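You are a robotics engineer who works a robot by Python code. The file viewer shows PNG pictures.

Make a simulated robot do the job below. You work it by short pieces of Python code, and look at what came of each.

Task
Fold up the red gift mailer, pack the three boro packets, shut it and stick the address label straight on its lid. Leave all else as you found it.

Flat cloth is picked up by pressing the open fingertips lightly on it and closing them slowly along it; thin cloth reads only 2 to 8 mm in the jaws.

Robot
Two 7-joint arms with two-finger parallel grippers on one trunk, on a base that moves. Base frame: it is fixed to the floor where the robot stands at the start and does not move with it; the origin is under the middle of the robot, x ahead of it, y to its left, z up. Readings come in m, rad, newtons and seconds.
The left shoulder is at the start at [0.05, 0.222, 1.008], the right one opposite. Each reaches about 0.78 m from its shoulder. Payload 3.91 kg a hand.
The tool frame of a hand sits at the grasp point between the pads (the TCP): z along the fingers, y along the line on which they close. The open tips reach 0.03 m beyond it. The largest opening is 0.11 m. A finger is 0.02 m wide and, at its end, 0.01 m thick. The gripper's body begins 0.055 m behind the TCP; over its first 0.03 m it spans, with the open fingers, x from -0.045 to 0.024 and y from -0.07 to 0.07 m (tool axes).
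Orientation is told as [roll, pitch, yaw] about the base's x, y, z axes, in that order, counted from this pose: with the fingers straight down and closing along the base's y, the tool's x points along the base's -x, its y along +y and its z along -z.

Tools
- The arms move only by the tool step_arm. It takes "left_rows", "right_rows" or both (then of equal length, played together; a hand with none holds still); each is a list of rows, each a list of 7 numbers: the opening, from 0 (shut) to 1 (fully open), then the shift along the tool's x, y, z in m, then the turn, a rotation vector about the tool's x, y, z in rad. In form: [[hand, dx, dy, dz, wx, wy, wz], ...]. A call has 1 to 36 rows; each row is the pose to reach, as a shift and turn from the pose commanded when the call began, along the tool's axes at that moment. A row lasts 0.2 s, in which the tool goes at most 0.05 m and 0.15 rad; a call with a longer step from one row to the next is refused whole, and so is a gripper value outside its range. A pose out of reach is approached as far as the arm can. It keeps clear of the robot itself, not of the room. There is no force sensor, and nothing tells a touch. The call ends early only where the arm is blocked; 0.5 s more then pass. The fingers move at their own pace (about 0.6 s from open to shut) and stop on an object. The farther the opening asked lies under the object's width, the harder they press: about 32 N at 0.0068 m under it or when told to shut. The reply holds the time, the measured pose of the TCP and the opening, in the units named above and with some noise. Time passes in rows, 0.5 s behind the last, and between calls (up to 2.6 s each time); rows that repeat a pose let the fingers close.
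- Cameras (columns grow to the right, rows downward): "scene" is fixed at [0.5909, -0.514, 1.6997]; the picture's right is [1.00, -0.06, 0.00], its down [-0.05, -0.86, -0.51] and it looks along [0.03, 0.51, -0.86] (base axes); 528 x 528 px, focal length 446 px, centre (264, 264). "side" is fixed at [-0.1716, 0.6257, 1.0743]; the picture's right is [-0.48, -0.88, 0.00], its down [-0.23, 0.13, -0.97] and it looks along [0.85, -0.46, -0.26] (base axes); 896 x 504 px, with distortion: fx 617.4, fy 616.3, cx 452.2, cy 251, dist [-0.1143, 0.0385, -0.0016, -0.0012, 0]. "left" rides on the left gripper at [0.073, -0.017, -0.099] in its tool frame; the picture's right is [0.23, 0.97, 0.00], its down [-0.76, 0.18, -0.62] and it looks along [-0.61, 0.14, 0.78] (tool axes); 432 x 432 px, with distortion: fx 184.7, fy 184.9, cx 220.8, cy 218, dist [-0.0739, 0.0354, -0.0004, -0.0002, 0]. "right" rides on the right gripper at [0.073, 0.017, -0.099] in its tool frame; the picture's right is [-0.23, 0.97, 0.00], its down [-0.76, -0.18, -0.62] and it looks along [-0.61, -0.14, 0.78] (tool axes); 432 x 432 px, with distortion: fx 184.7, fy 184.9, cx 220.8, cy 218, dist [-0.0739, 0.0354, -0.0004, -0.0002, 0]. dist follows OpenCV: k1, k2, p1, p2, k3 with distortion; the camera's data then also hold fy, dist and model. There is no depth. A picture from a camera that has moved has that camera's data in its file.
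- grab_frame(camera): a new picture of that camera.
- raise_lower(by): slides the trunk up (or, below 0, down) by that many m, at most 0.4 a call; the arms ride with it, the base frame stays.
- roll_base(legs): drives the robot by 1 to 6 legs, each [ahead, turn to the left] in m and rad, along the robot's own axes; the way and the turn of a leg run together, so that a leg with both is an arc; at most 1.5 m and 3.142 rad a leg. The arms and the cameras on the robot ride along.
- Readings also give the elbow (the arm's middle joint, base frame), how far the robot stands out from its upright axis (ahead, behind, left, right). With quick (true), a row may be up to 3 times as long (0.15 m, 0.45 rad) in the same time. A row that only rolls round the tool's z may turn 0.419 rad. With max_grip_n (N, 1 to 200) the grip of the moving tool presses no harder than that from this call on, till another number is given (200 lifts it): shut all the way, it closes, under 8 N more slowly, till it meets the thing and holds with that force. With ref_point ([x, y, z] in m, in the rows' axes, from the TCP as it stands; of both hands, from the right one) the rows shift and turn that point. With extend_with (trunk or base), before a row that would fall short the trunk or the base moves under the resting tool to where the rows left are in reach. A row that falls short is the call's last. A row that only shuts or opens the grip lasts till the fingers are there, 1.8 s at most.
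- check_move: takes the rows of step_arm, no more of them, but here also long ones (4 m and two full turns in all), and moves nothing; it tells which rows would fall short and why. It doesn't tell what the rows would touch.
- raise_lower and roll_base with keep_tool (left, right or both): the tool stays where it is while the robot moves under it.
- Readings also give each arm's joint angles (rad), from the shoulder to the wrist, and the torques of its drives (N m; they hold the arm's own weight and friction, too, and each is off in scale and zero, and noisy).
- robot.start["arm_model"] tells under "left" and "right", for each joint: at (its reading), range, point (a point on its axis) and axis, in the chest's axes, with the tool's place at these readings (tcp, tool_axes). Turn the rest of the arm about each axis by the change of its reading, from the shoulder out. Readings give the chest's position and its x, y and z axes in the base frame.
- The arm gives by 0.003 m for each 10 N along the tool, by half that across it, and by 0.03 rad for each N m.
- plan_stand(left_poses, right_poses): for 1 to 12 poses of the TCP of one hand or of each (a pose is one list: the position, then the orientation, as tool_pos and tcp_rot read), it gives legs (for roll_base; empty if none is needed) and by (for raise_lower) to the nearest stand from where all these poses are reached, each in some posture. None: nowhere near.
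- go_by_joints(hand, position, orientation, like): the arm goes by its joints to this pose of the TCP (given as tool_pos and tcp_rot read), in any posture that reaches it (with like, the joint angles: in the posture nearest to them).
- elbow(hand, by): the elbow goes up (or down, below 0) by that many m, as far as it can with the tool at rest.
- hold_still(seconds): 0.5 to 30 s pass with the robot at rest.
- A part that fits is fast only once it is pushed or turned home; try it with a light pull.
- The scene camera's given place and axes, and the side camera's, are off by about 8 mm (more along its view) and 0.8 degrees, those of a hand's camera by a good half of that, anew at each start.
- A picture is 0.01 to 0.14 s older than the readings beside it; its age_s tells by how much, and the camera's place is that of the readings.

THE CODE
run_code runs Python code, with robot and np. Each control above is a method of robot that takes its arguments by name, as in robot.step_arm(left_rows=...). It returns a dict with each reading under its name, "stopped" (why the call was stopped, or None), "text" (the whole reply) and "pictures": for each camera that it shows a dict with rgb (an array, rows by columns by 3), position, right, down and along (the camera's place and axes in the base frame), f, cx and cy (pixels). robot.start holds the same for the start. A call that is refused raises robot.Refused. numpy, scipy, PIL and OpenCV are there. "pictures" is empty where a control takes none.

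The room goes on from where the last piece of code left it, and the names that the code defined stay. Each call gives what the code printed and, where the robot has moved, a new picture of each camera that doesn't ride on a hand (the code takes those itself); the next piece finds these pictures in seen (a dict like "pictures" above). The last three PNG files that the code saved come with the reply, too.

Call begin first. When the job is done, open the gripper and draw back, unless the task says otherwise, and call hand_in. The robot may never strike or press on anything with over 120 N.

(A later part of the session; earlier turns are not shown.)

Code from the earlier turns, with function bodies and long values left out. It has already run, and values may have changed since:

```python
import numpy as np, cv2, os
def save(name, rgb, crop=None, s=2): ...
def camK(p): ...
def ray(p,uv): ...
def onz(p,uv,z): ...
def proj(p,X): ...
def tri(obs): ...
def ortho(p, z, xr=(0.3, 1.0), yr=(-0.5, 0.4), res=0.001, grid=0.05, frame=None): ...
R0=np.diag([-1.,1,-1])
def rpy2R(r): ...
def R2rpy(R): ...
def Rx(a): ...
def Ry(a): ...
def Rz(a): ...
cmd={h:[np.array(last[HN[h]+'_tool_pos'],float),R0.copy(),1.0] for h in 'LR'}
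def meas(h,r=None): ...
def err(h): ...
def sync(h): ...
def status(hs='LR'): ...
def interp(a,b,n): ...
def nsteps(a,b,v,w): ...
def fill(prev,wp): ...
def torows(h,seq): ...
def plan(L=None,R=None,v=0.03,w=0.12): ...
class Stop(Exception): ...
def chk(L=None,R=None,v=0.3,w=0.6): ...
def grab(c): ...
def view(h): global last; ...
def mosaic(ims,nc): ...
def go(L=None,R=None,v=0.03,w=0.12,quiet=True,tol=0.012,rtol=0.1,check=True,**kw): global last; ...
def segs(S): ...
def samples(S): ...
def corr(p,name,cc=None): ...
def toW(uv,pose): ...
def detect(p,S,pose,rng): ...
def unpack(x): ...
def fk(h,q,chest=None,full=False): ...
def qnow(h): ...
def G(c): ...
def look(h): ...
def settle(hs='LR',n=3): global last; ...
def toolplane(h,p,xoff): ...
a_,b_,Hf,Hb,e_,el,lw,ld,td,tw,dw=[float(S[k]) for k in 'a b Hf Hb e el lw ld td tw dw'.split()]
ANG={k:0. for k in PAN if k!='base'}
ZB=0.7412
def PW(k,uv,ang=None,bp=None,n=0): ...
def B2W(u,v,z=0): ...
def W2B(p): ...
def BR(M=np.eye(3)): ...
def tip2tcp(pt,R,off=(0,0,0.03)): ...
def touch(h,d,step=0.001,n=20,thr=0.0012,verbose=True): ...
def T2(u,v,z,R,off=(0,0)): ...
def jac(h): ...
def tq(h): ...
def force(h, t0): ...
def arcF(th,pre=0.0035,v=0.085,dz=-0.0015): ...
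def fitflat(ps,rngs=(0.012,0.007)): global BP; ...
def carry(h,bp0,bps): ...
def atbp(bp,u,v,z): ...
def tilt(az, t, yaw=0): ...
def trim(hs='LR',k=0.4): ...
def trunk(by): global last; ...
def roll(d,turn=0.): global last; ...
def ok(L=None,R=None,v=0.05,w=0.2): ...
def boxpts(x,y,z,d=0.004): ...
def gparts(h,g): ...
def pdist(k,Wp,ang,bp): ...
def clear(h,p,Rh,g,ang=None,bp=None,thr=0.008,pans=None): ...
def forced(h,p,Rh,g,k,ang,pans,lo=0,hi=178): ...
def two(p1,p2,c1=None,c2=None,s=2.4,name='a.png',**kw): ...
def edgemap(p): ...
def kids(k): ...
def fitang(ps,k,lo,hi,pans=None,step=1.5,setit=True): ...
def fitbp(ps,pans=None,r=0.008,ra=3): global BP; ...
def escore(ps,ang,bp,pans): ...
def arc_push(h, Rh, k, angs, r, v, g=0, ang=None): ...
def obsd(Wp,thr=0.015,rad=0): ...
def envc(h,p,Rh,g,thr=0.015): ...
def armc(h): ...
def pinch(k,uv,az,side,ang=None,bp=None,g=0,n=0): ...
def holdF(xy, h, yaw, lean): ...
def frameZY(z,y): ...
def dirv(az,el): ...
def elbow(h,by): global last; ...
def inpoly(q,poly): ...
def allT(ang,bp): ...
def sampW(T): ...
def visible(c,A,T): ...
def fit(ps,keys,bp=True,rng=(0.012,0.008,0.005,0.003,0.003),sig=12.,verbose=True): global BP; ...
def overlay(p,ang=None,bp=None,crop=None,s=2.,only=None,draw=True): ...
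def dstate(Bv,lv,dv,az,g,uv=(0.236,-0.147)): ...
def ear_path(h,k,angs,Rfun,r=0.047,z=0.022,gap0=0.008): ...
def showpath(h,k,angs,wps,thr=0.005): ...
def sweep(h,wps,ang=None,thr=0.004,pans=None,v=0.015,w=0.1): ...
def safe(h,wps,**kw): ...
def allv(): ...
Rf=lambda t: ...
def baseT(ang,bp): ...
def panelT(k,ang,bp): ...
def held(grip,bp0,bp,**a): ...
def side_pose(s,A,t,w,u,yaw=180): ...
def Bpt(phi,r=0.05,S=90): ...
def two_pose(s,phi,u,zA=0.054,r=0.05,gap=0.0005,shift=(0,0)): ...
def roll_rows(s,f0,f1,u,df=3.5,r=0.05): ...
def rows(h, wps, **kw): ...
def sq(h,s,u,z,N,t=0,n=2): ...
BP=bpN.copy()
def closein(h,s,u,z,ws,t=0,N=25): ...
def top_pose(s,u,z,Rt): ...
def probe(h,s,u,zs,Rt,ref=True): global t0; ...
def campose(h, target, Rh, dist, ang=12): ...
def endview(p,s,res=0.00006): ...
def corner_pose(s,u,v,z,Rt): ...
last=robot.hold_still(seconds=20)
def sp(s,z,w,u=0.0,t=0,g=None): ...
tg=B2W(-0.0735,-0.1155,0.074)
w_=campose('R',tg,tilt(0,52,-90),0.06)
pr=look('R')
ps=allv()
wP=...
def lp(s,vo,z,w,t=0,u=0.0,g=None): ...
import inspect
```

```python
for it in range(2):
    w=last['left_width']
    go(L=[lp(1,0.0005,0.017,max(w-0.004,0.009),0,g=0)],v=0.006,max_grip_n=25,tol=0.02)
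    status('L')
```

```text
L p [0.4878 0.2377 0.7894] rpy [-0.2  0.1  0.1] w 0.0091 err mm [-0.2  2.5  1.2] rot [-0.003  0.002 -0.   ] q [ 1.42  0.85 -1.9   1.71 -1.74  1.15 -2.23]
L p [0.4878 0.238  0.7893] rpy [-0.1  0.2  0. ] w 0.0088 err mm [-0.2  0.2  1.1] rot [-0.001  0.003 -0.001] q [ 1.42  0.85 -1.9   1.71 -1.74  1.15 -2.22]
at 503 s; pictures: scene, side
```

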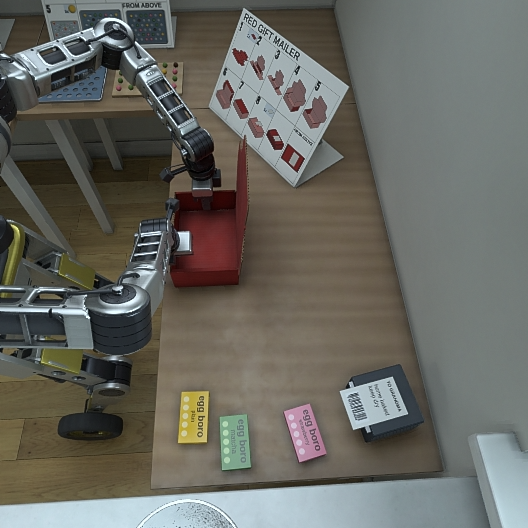

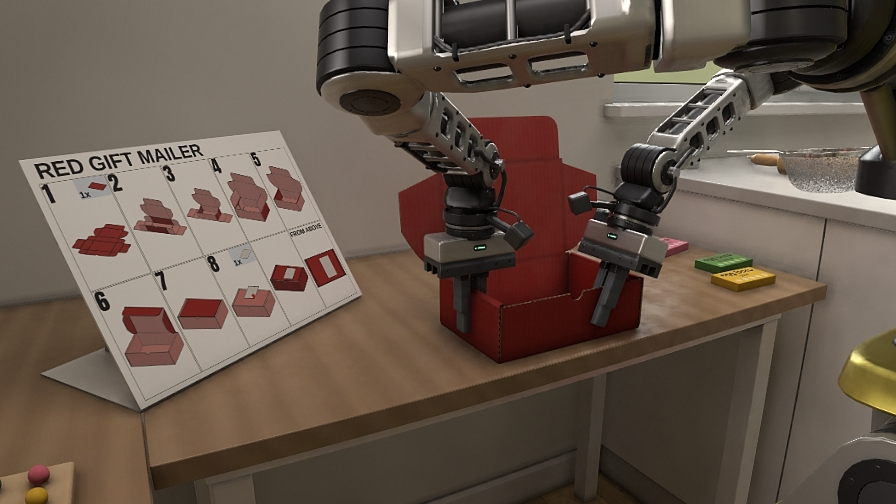

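```python
go(L=[sp(1,0.017,0.016)],v=0.006,max_grip_n=14)
status('L')
go(L=[sp(1,0.026,0.016)],v=0.006)
go(L=[sp(1,0.026,0.009,g=0)],v=0.006,max_grip_n=14)
settle(n=2)
status('L'); t0=tq('L')
for z in [0.022,0.019,0.016,0.013,0.010,0.007]:
    go(L=[sp(1,z,0.009,g=0)],v=0.003,tol=0.02)
    p=meas('L')[0]; f=force('L',t0)
    print(z,'tip z %.4f'%(p[2]-0.03-ZB),'w %.4f'%last['left_width'],np.round(f,1))
    if f[2]<-36 or last['left_width']>0.0091: break
```

```text
L p [0.4884 0.2388 0.7874] rpy [0.1 0.2 0.1] w 0.0159 err mm [ 0.4  0.3 -0.8] rot [0.001 0.003 0.001] q [ 1.42  0.85 -1.9   1.71 -1.75  1.15 -2.23]
L p [0.4883 0.2388 0.7976] rpy [-0.1  0.2  0.1] w 0.0088 err mm [0. 0. 0.] rot [-0.     0.     0.001] q [ 1.43  0.86 -1.89  1.73 -1.74  1.17 -2.23]
0.022 tip z 0.0264 w 0.0088 [  0.2  -1.1 -11. ]
0.019 tip z 0.0264 w 0.0088 [  3.3  -2.4 -21.3]
0.016 tip z 0.0263 w 0.0089 [  4.8  -2.7 -25.7]
0.013 tip z 0.0250 w 0.0090 [  4.4  -1.9 -29.1]
0.01 tip z 0.0236 w 0.0094 [  5.2  -2.7 -32.6]
at 509 s; pictures: scene, side
```

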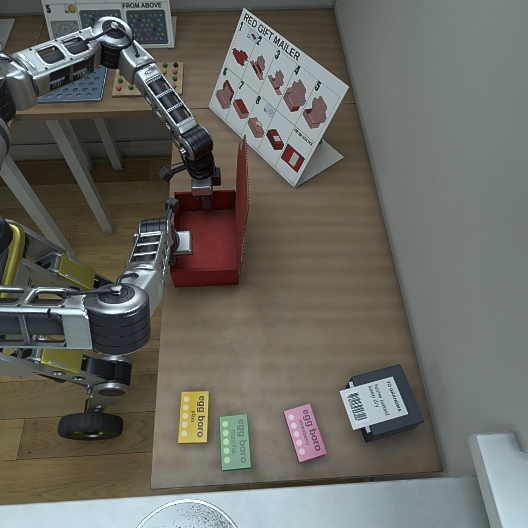

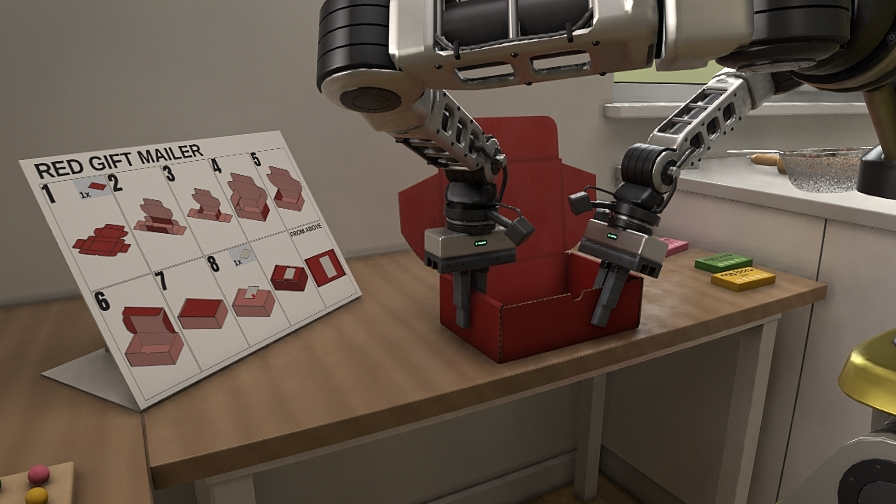

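```python
go(L=[sp(1,0.021,0.009,g=0)],v=0.003,tol=0.02); status('L')
go(L=[sp(1,0.022,0.04)],v=0.006,max_grip_n=200,tol=0.02); status('L')
go(L=[sp(1,0.105,0.04)],v=0.02)
ANG.update(Sl=90,Ml=90,Il=90)
cp=campose('L',B2W(-0.0735,0.1155,0.074),tilt(0,52,90),0.06)
print(cp[0], ok(L=[cp]))
```

```text
L p [0.4893 0.2376 0.7941] rpy [ 0.2 -0.6  0.2] w 0.0092 err mm [ 1.3 -0.9  1.9] rot [ 0.003 -0.01   0.003] q [ 1.42  0.86 -1.89  1.73 -1.76  1.16 -2.21]
L p [0.488  0.2391 0.7924] rpy [ 0.3 -0.1  0.3] w 0.0403 err mm [ 0.   0.6 -0.8] rot [ 0.005 -0.002  0.004] q [ 1.42  0.86 -1.89  1.72 -1.75  1.17 -2.22]
[0.4357 0.2989 0.777 ] (True, 'every row is in reach')
at 512 s; pictures: scene, side
```

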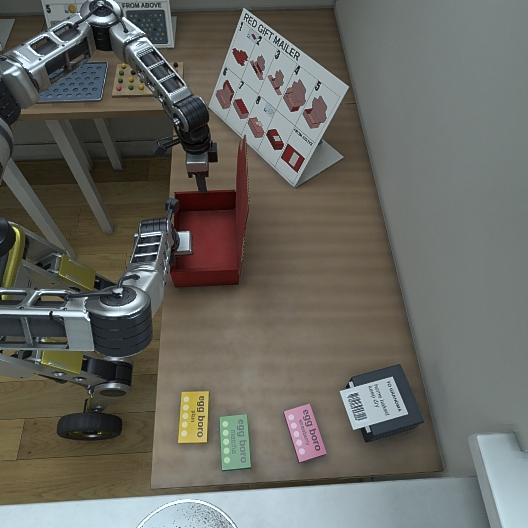

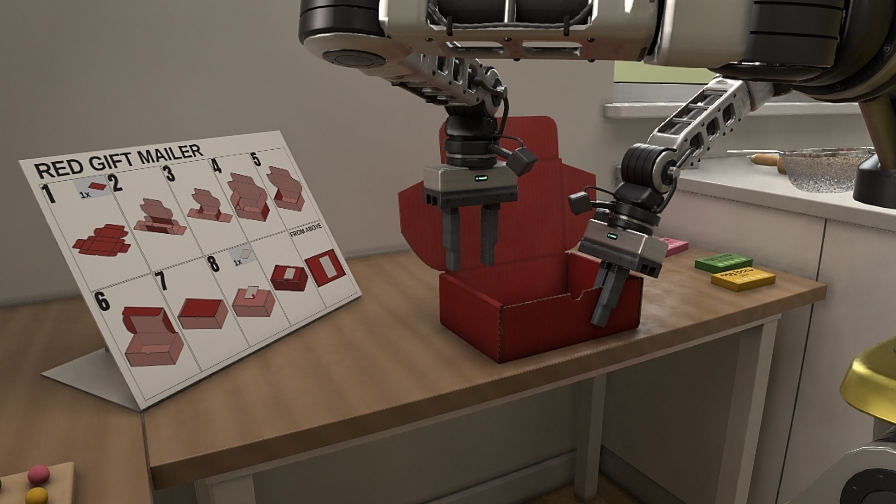

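```python
wp=[(np.array([0.46,0.315,0.88]),cmd['L'][1],0.0),(np.array([0.44,0.315,0.86]),cp[1],0.0),(cp[0]+[0,0.012,0.0],cp[1],0.0)]
print(ok(L=wp))
safe('L',wp,v=0.04,w=0.13)
pl=look('L'); pr=look('R')
ev=endview(pl,1)
save('a.png',pl['rgb'],None,2); save('b.png',pr['rgb'],None,2); save('c.png',np.array(ev),None,1)
```

```text
(True, 'every row is in reach')
at 518 s; pictures: scene, side, a.png, b.png, c.png
```

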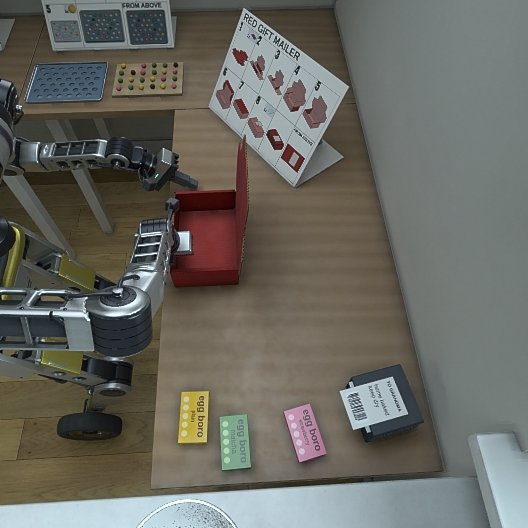

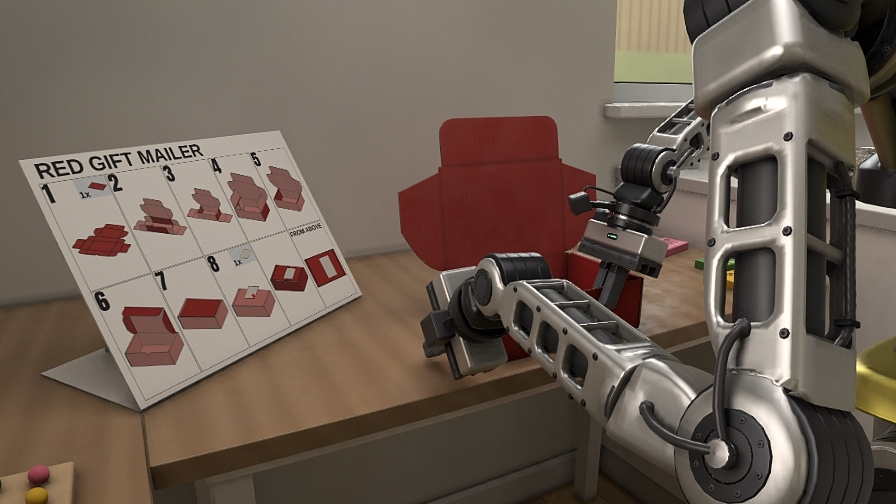

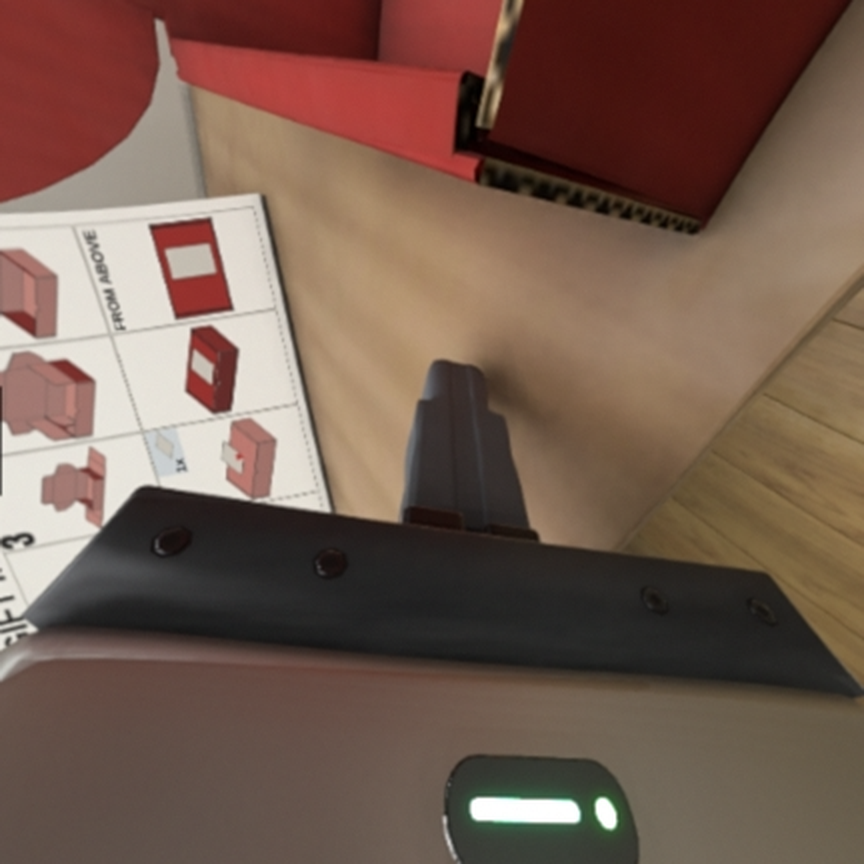

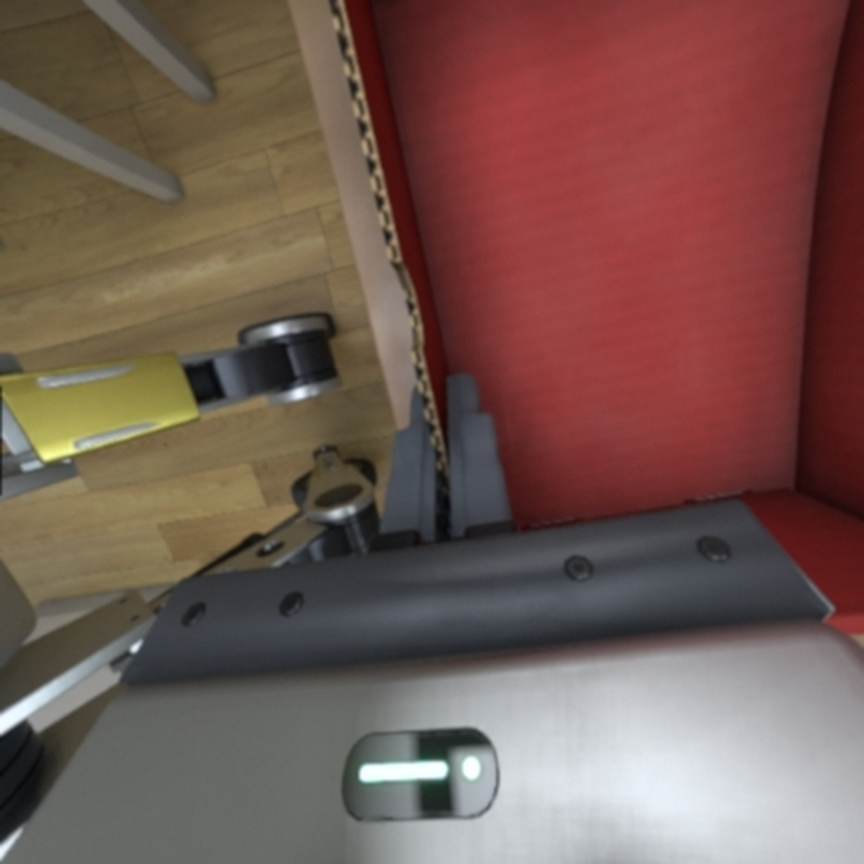

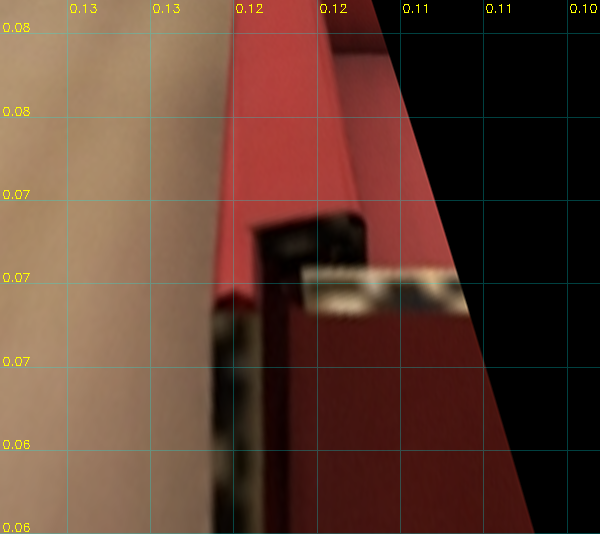

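```python
wp=[(np.array([0.44,0.315,0.86]),cp[1],0.0),(np.array([0.46,0.315,0.88]),tilt(0,0,0),0.3),sp(1,0.105,0.035)]
safe('L',wp,v=0.04,w=0.13)
go(L=[sp(1,0.028,0.035)],v=0.02)
go(L=[sp(1,0.028,0.009,g=0)],v=0.006,max_grip_n=14)
settle(n=2)
status('L'); t0=tq('L')
for z in [0.024,0.021,0.018,0.015,0.012,0.009,0.006]:
    go(L=[sp(1,z,0.009,g=0)],v=0.003,tol=0.02)
    p=meas('L')[0]; f=force('L',t0)
    print(z,'tip z %.4f'%(p[2]-0.03-ZB),'w %.4f'%last['left_width'],np.round(f,1))
    if f[2]<-42: break
```

```text
L p [0.4875 0.2382 0.7991] rpy [ 0.1 -0.1 -0.1] w 0.009 err mm [0. 0. 0.] rot [-0.  0.  0.] q [ 0.79  0.81 -0.99  1.75 -2.08  1.62 -2.37]
0.024 tip z 0.0279 w 0.0090 [  5.2  -0.3 -10. ]
0.021 tip z 0.0279 w 0.0090 [  1.4   0.3 -14.2]
0.018 tip z 0.0279 w 0.0090 [  4.4  -0.5 -22.6]
0.015 tip z 0.0278 w 0.0090 [  4.9  -2.6 -29.4]
0.012 tip z 0.0267 w 0.0093 [  7.4  -3.3 -34.3]
0.009 tip z 0.0228 w 0.0092 [  6.2  -3.9 -33.4]
0.006 tip z 0.0147 w 0.0095 [ -0.3  -1.7 -20. ]
at 531 s; pictures: scene, side
```

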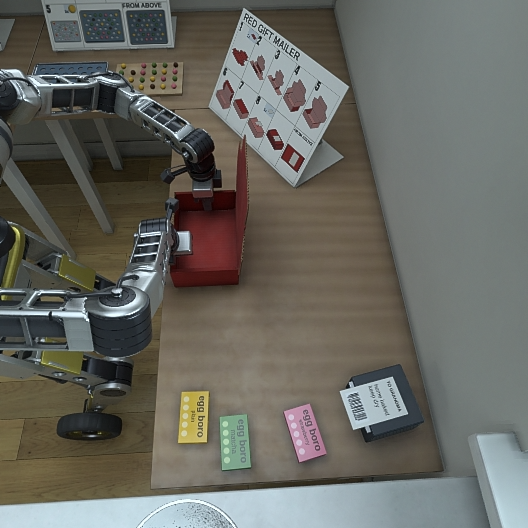

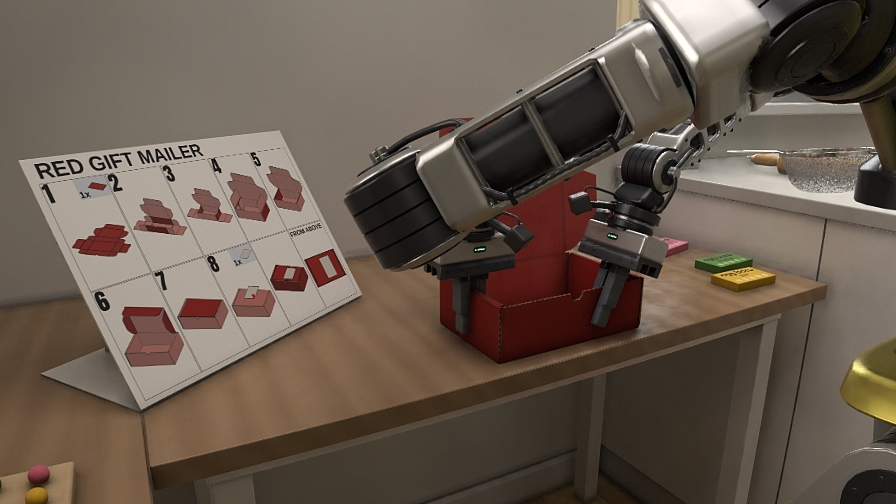

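```python
go(L=[sp(1,0.013,0.009,g=0)],v=0.003,tol=0.02); status('L')
go(L=[sp(1,0.014,0.04)],v=0.006,max_grip_n=200,tol=0.02)
go(L=[sp(1,0.105,0.04)],v=0.02)
wp=[(np.array([0.46,0.315,0.88]),cmd['L'][1],0.0),(np.array([0.44,0.315,0.86]),cp[1],0.0),(cp[0]+[0,0.012,0.0],cp[1],0.0)]
safe('L',wp,v=0.04,w=0.13)
pl=look('L')
ev=endview(pl,1)
save('a.png',pl['rgb'],(150,0,360,140),5); save('c.png',np.array(ev),None,1)
```

```text
L p [0.4911 0.2377 0.7858] rpy [ 0.2 -0.8  0.1] w 0.0094 err mm [ 3.1 -0.8  1.6] rot [ 0.003 -0.014 -0.   ] q [ 0.78  0.8  -1.    1.73 -2.1   1.59 -2.38]
at 538 s; pictures: scene, side, a.png, c.png
```

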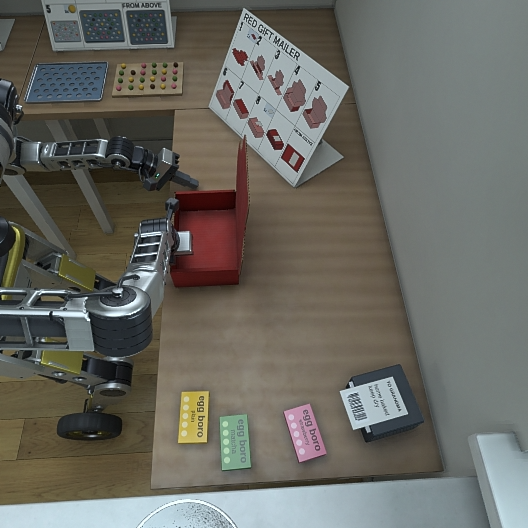

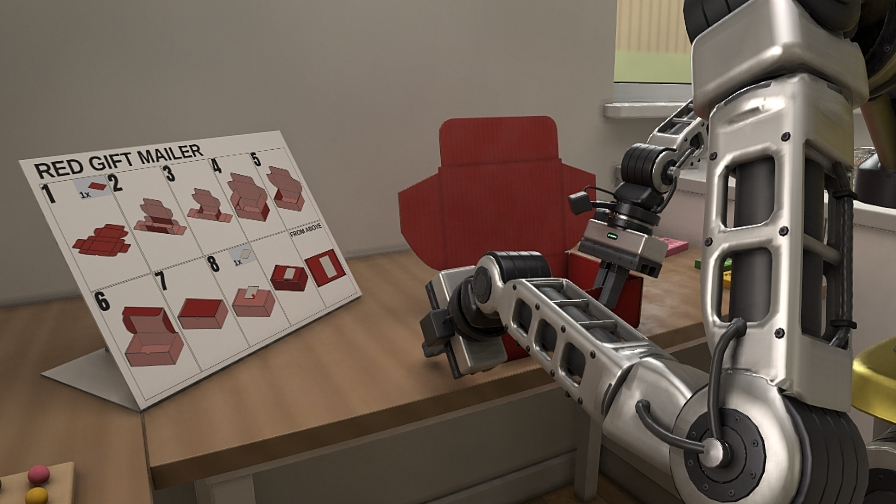

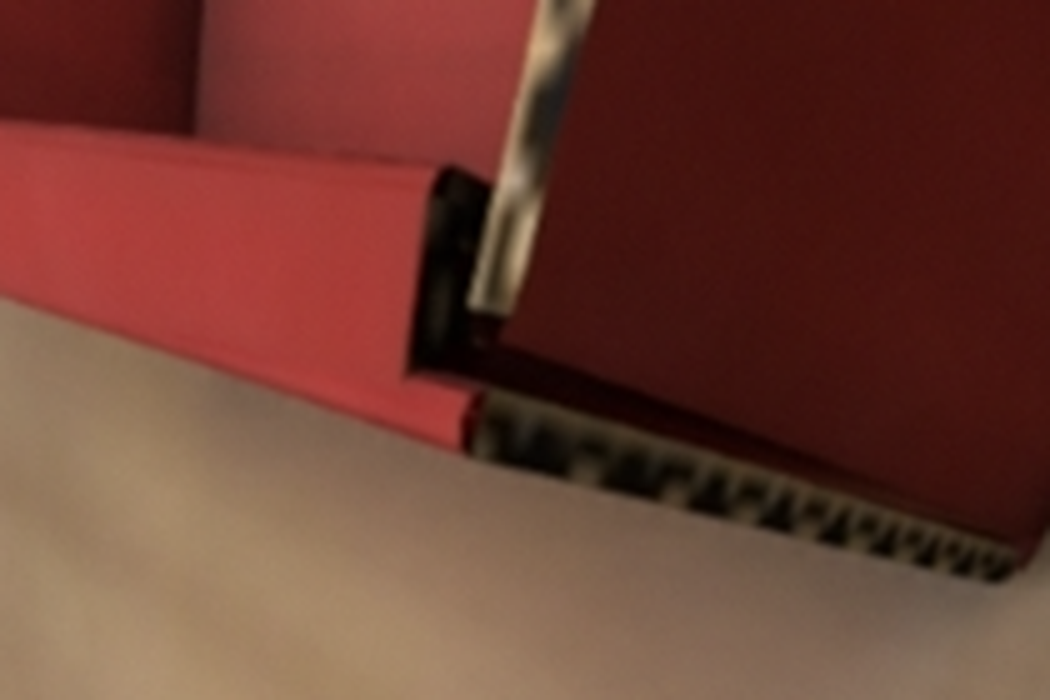

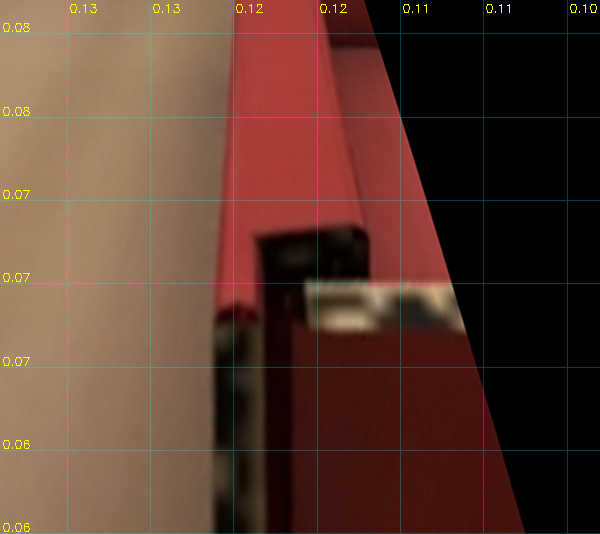

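```python
wp=[(np.array([0.43,0.33,0.86]),cp[1],0.0),(np.array([0.44,0.36,0.95]),tilt(0,20,90),0.0)]
safe('L',wp,v=0.04,w=0.13)
p,Rh,g=cmd['R']
go(R=[(p,Rh,0.2),(p,Rh,0.2)],max_grip_n=200)
go(R=[(p-Rh[:,2]*0.075,Rh,0.2)],v=0.02)
status('R')
Rv=tilt(90,35,-90); pv=B2W(-0.003,0.01,0.062)
wp=[(B2W(-0.02,-0.02,0.15),Rv,0.5),(pv,Rv,0.5)]
print(ok(R=wp), sweep('R',wp))
```

```text
R p [0.4112 0.0493 0.8608] rpy [  0.3  22.1 -89.8] w 0.0213 err mm [ 0.2 -0.1 -1.3] rot [ 0.002 -0.005  0.   ] q [ 1.69  0.27 -2.01  1.89 -1.61  0.76  0.03]
(True, 'every row is in reach') True
at 542 s; pictures: scene, side
```

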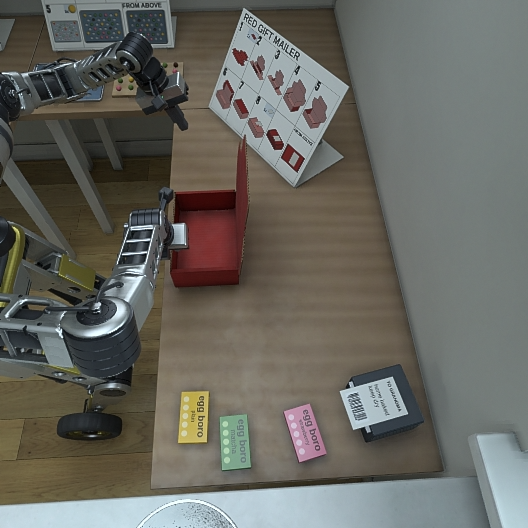

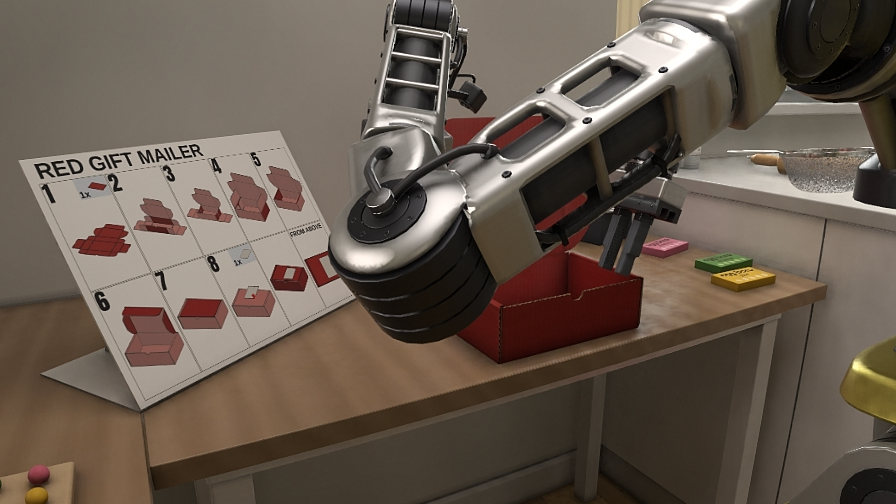

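```python
wp=[(B2W(-0.02,-0.02,0.15),Rv,0.5),(B2W(-0.008,0.01,0.07),Rv,0.5)]
safe('R',wp,v=0.03)
pr=look('R')
save('a.png',pr['rgb'],None,2)
```

```text
at 544 s; pictures: scene, side, a.png
```

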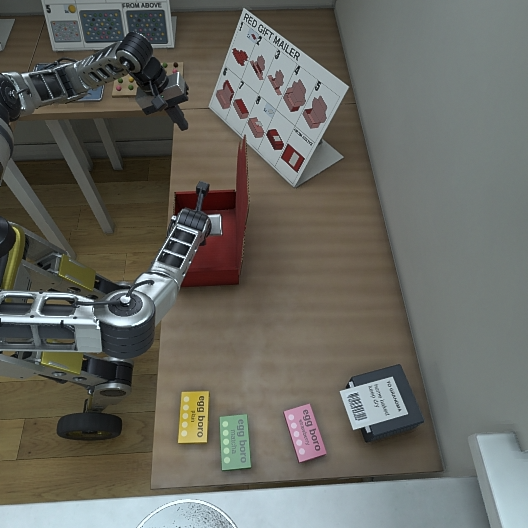

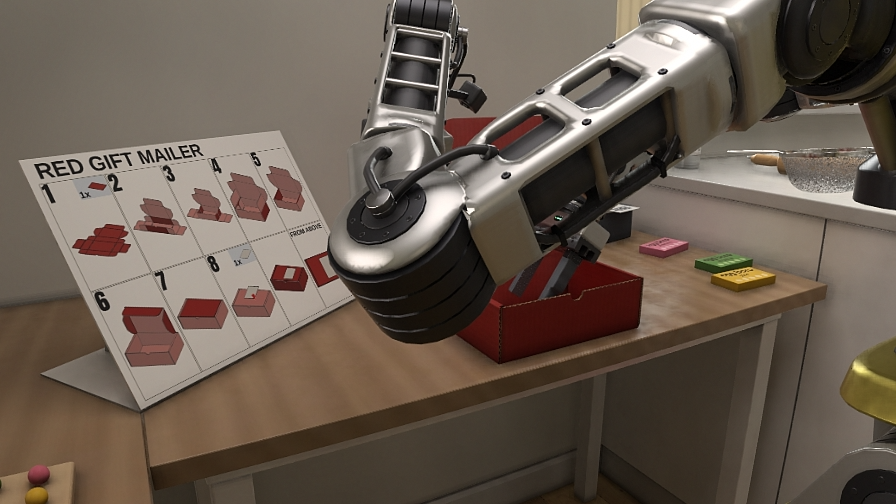

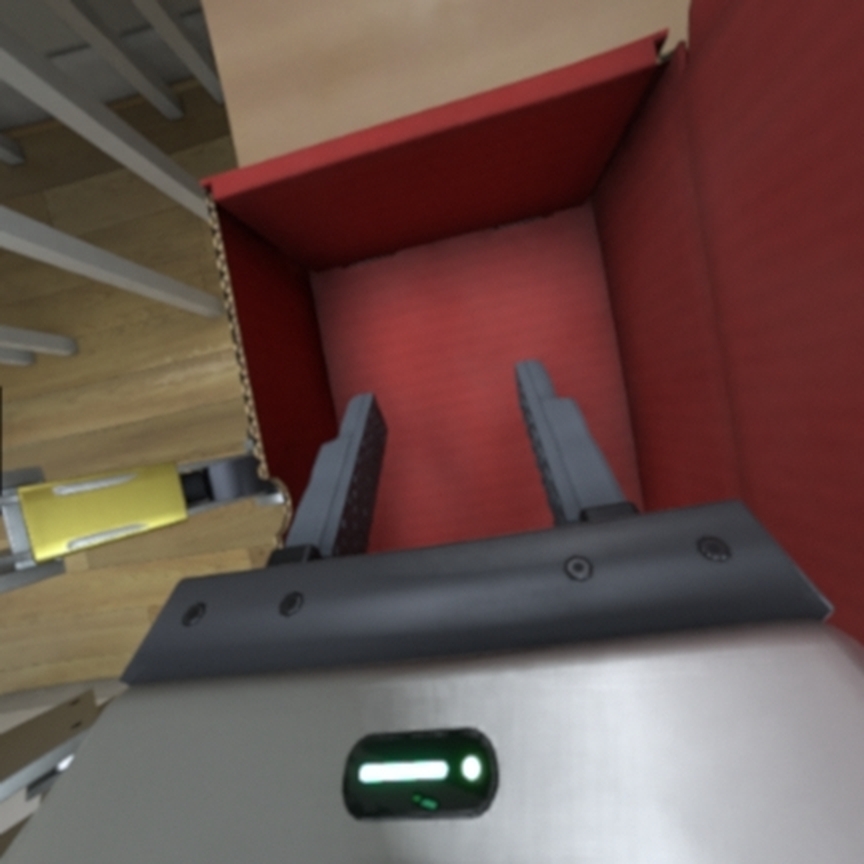

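```python
safe('R',[(B2W(-0.02,-0.02,0.17),Rv,0.5),(np.array([0.45,-0.08,0.95]),Rz(-90)@R0,0.8)],v=0.035)
safe('L',[(np.array([0.36,0.30,1.02]),tilt(0,25,45),0.0)],v=0.035)
for k,vv in gparts('R',0.5).items(): print(k,np.round(vv.min(0),4),np.round(vv.max(0),4))
f=gparts('R',0.5)['f+']
for z in np.unique(np.round(f[:,2],3)): print(z,np.round(f[np.abs(f[:,2]-z)<0.0006][:,1].max(),4),end=' | ')
print(); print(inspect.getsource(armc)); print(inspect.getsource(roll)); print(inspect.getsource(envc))
print(last['right_elbow'] if 'right_elbow' in last else [k for k in last])
```

```text
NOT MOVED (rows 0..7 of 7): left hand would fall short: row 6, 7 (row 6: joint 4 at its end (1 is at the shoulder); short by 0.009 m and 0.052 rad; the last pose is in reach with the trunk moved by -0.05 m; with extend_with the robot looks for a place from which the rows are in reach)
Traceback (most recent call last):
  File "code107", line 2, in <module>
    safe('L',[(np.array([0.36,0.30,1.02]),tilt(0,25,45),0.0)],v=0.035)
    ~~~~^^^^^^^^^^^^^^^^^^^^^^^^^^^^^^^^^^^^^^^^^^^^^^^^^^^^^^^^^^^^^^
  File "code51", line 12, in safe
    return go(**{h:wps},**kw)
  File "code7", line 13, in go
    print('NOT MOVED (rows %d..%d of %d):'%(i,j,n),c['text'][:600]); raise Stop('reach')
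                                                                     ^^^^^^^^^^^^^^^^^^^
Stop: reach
at 547 s; pictures: scene, side
```

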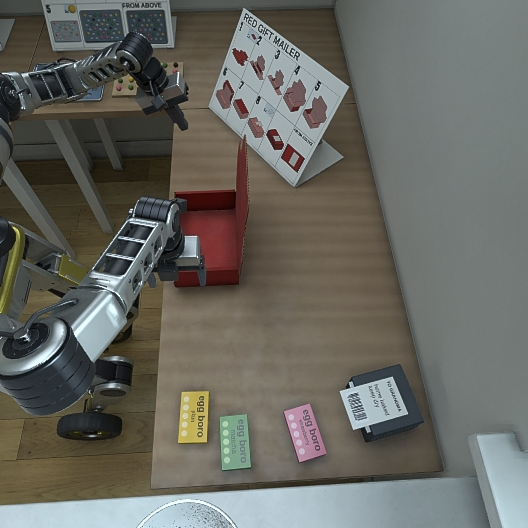

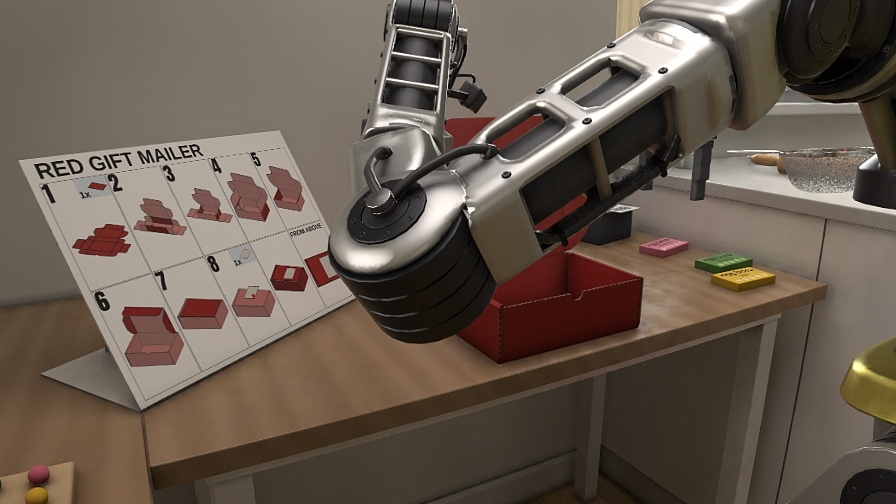

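```python
for k,vv in gparts('R',0.5).items(): print(k,np.round(vv.min(0),4),np.round(vv.max(0),4))
f=gparts('R',0.5)['f+']
for z in np.unique(np.round(f[:,2],3)): print(z,np.round(f[np.abs(f[:,2]-z)<0.0006][:,1].max(),4),end=' | ')
print()
print({k:last[k] for k in last if 'elbow' in k or 'chest' in k or 'base' in k or 'stands' in k})
```

```text
f+ [-0.011   0.0275 -0.055 ] [0.011  0.0415 0.03  ]
f- [-0.011  -0.0415 -0.055 ] [ 0.011  -0.0275  0.03  ]
body [-0.045 -0.07  -0.11 ] [ 0.026  0.07  -0.055]
wrist [-0.04  -0.04  -0.235] [ 0.04  0.04 -0.11]
cam [ 0.055 -0.008 -0.135] [ 0.105  0.042 -0.085]
-0.055 0.0415 | -0.053 0.0415 | -0.051 0.0415 | -0.049 0.0415 | -0.047 0.0415 | -0.045 0.0415 | -0.043 0.0415 | -0.041 0.0415 | -0.039 0.0415 | -0.037 0.0415 | -0.035 0.0415 | -0.033 0.0415 | -0.031 0.0415 | -0.029 0.0415 | -0.027 0.0415 | -0.024 0.0415 | -0.022 0.0415 | -0.02 0.0415 | -0.018 0.0415 | -0.016 0.0415 | -0.014 0.0415 | -0.012 0.0415 | -0.01 0.0415 | -0.008 0.0415 | -0.006 0.0415 | -0.004 0.0415 | -0.002 0.0415 | -0.0 0.0415 | 0.002 0.0415 | 0.004 0.0375 | 0.006 0.0375 | 0.008 0.0375 | 0.011 0.0375 | 0.013 0.0375 | 0.015 0.0375 | 0.017 0.0375 | 0.019 0.0375 | 0.021 0.0375 | 0.024 0.0375 | 0.026 0.0375 | 0.028 0.0375 | 0.03 0.0375 | 
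{'left_elbow': [0.1553, 0.4759, 0.9759], 'right_elbow': [0.3605, -0.3397, 1.2254], 'stands out': [0.452, 0.293, 0.545, 0.41], 'chest position': [0.0567, 0.0001, 1.1299], 'chest axes': [[1.0, 0.0021, -0.0001], [-0.0021, 1.0, 0.0], [0.0001, 0.0, 1.0]]}
at 547 s; pictures: none, as the robot has not moved
```

```python
last=robot.roll_base(legs=[[0.06,0]],keep_tool='both'); print(last['stopped'],last['robot x, y, heading']); settle(n=2); status()
print(armc('L'),armc('R'))
Rp=Rz(-90)@R0
wp=[(np.array([0.50,-0.25,0.92]),Rp,0.8),(np.array([0.52,-0.33,0.87]),Rp,0.8)]
print(ok(R=wp),envc('R',*wp[-1]))
safe('R',wp[:1],v=0.035); print(armc('R'))
```

```text
None [0.1186, -0.0021, 0.004]
L p [0.4385 0.3592 0.9493] rpy [-20.1   0.1  90.5] w 0.0 err mm [0. 0. 0.] rot [0. 0. 0.] q [-0.12  0.94  0.44  2.41 -2.04  1.9  -1.1 ]
R p [ 0.4503 -0.0798  0.9482] rpy [  0.    0.3 -90.2] w 0.0877 err mm [ 0.  0. -0.] rot [-0. -0.  0.] q [ 2.01  0.5  -2.    2.14 -1.34  1.2  -0.05]
('elbow', array([0.164, 0.467, 0.958]), []) ('elbow', array([ 0.414, -0.349,  1.236]), [])
(True, 'every row is in reach') []
('elbow', array([ 0.327, -0.466,  1.192]), [])
at 551 s; pictures: scene, side
```

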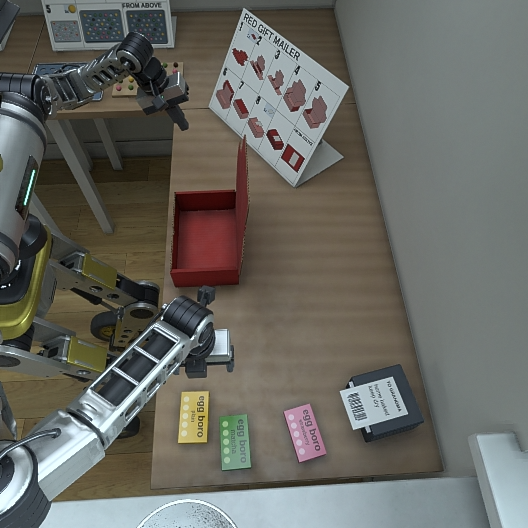

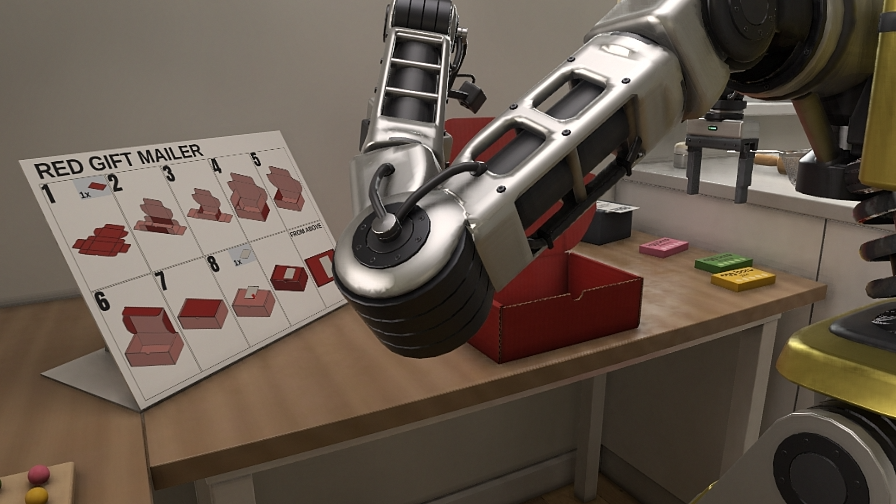

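```python
pa=look('R')
safe('R',[(np.array([0.50,-0.335,0.85]),Rp,0.9)],v=0.035); print(armc('R'))
pb=look('R')
oa=ortho(pb,0.758,xr=(0.40,0.62),yr=(-0.43,-0.23),res=0.00025,grid=0.02)
ob=ortho(G('scene'),0.758,xr=(0.40,0.62),yr=(-0.43,-0.23),res=0.00025,grid=0.02)
save('a.png',pb['rgb'],None,2); save('b.png',np.hstack([oa,ob]),None,1)
```

```text
('elbow', array([ 0.284, -0.496,  1.146]), [])
at 553 s; pictures: scene, side, a.png, b.png
```

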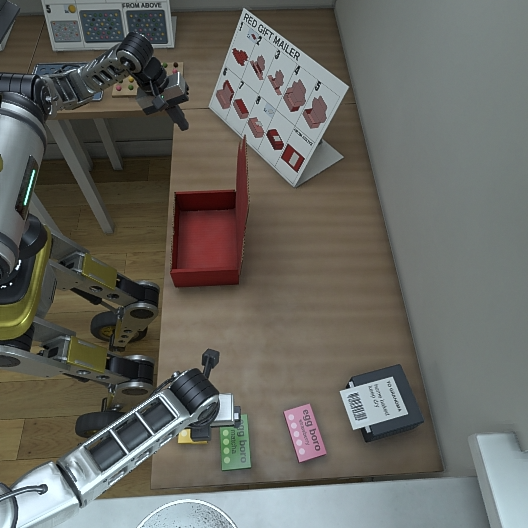

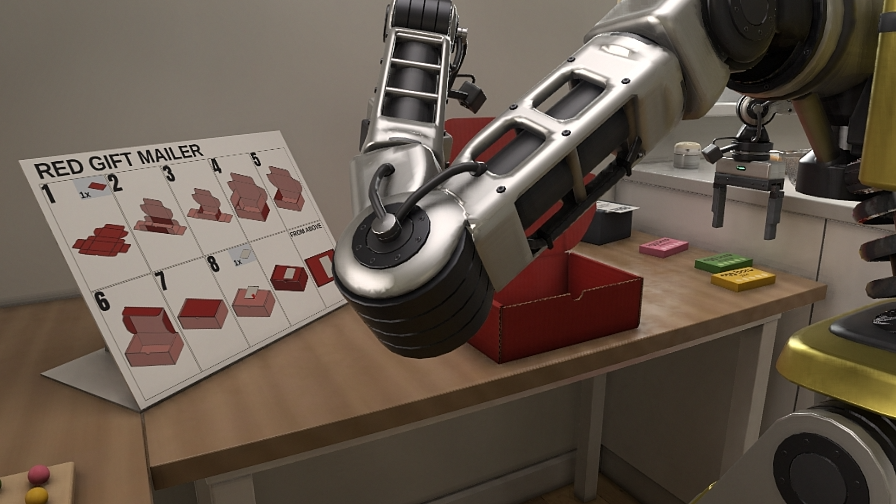

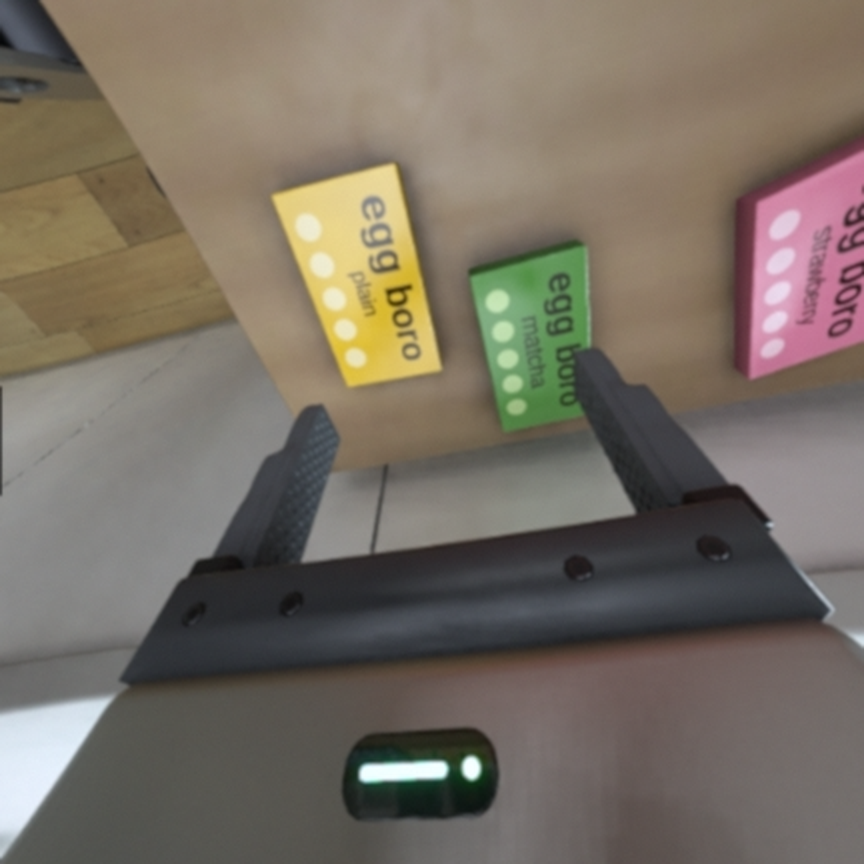

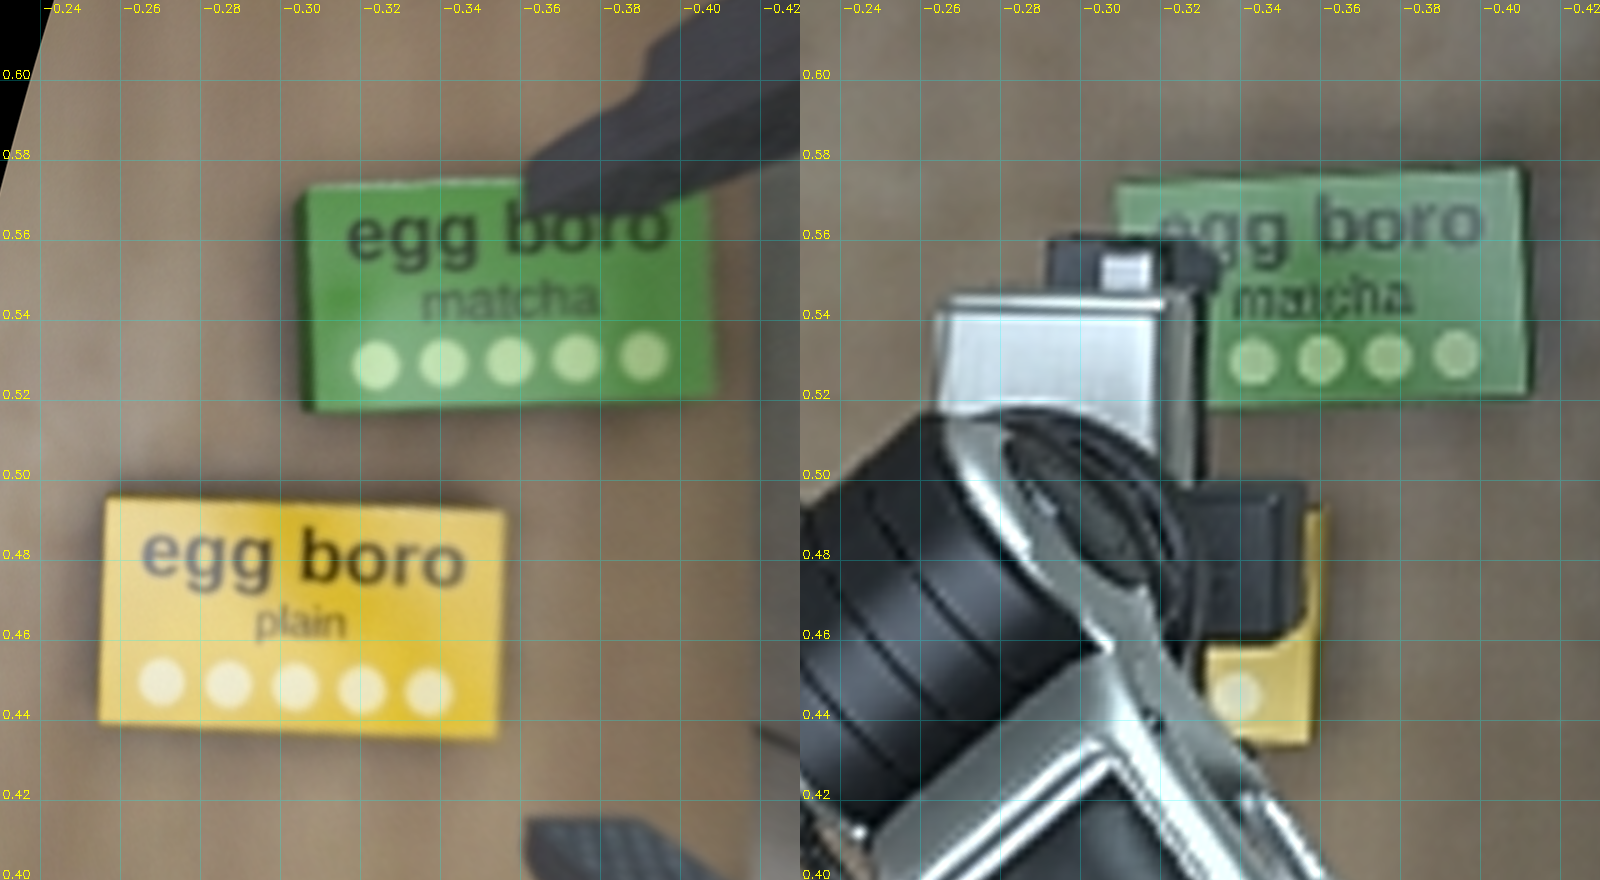

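```python
def pick(x,y,yaw,w=0.07):
    Rh=Rz(-90+yaw)@R0
    go(R=[(np.array([x,y,0.83]),Rh,w/0.11)],v=0.035,max_grip_n=10); print(armc('R'))
    go(R=[(np.array([x,y,0.80]),Rh,w/0.11)],v=0.02); trim('R',1)
    go(R=[(np.array([x,y,0.7735]),Rh,w/0.11)],v=0.012); status('R'); print(armc('R'))
    go(R=[(None,None,0.0)],max_grip_n=10); settle(n=2); status('R')
    z=meas('R')[0][2]
    go(R=[(cmd['R'][0]+[0,0,0.02],None,None)],v=0.01)
    go(R=[(cmd['R'][0]+[0,0,0.08],None,None)],v=0.025); status('R')
    return z
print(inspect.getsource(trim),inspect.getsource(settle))
zp=pick(0.4657,-0.3055,-2.2)
pr=look('R'); save('a.png',pr['rgb'],None,2)
```

```text
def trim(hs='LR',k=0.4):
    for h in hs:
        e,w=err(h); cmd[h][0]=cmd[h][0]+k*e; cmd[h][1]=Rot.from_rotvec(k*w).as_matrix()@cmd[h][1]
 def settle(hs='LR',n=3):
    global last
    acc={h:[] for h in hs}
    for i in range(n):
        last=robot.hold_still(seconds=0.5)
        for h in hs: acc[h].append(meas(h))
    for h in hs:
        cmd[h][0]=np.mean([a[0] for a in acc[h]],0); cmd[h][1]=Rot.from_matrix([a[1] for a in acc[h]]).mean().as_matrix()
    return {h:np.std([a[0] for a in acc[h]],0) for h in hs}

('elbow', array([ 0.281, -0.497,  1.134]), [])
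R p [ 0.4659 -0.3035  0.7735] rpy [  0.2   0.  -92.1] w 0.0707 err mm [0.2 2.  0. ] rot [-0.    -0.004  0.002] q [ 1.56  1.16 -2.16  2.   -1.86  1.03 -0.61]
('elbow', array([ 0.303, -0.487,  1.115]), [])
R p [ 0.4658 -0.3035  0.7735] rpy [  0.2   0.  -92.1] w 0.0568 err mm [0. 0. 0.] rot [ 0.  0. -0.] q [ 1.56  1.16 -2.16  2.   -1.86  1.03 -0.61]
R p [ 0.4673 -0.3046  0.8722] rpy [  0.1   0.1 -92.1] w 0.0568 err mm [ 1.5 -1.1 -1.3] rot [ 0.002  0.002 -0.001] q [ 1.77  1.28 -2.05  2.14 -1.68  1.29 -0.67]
at 560 s; pictures: scene, side, a.png
```

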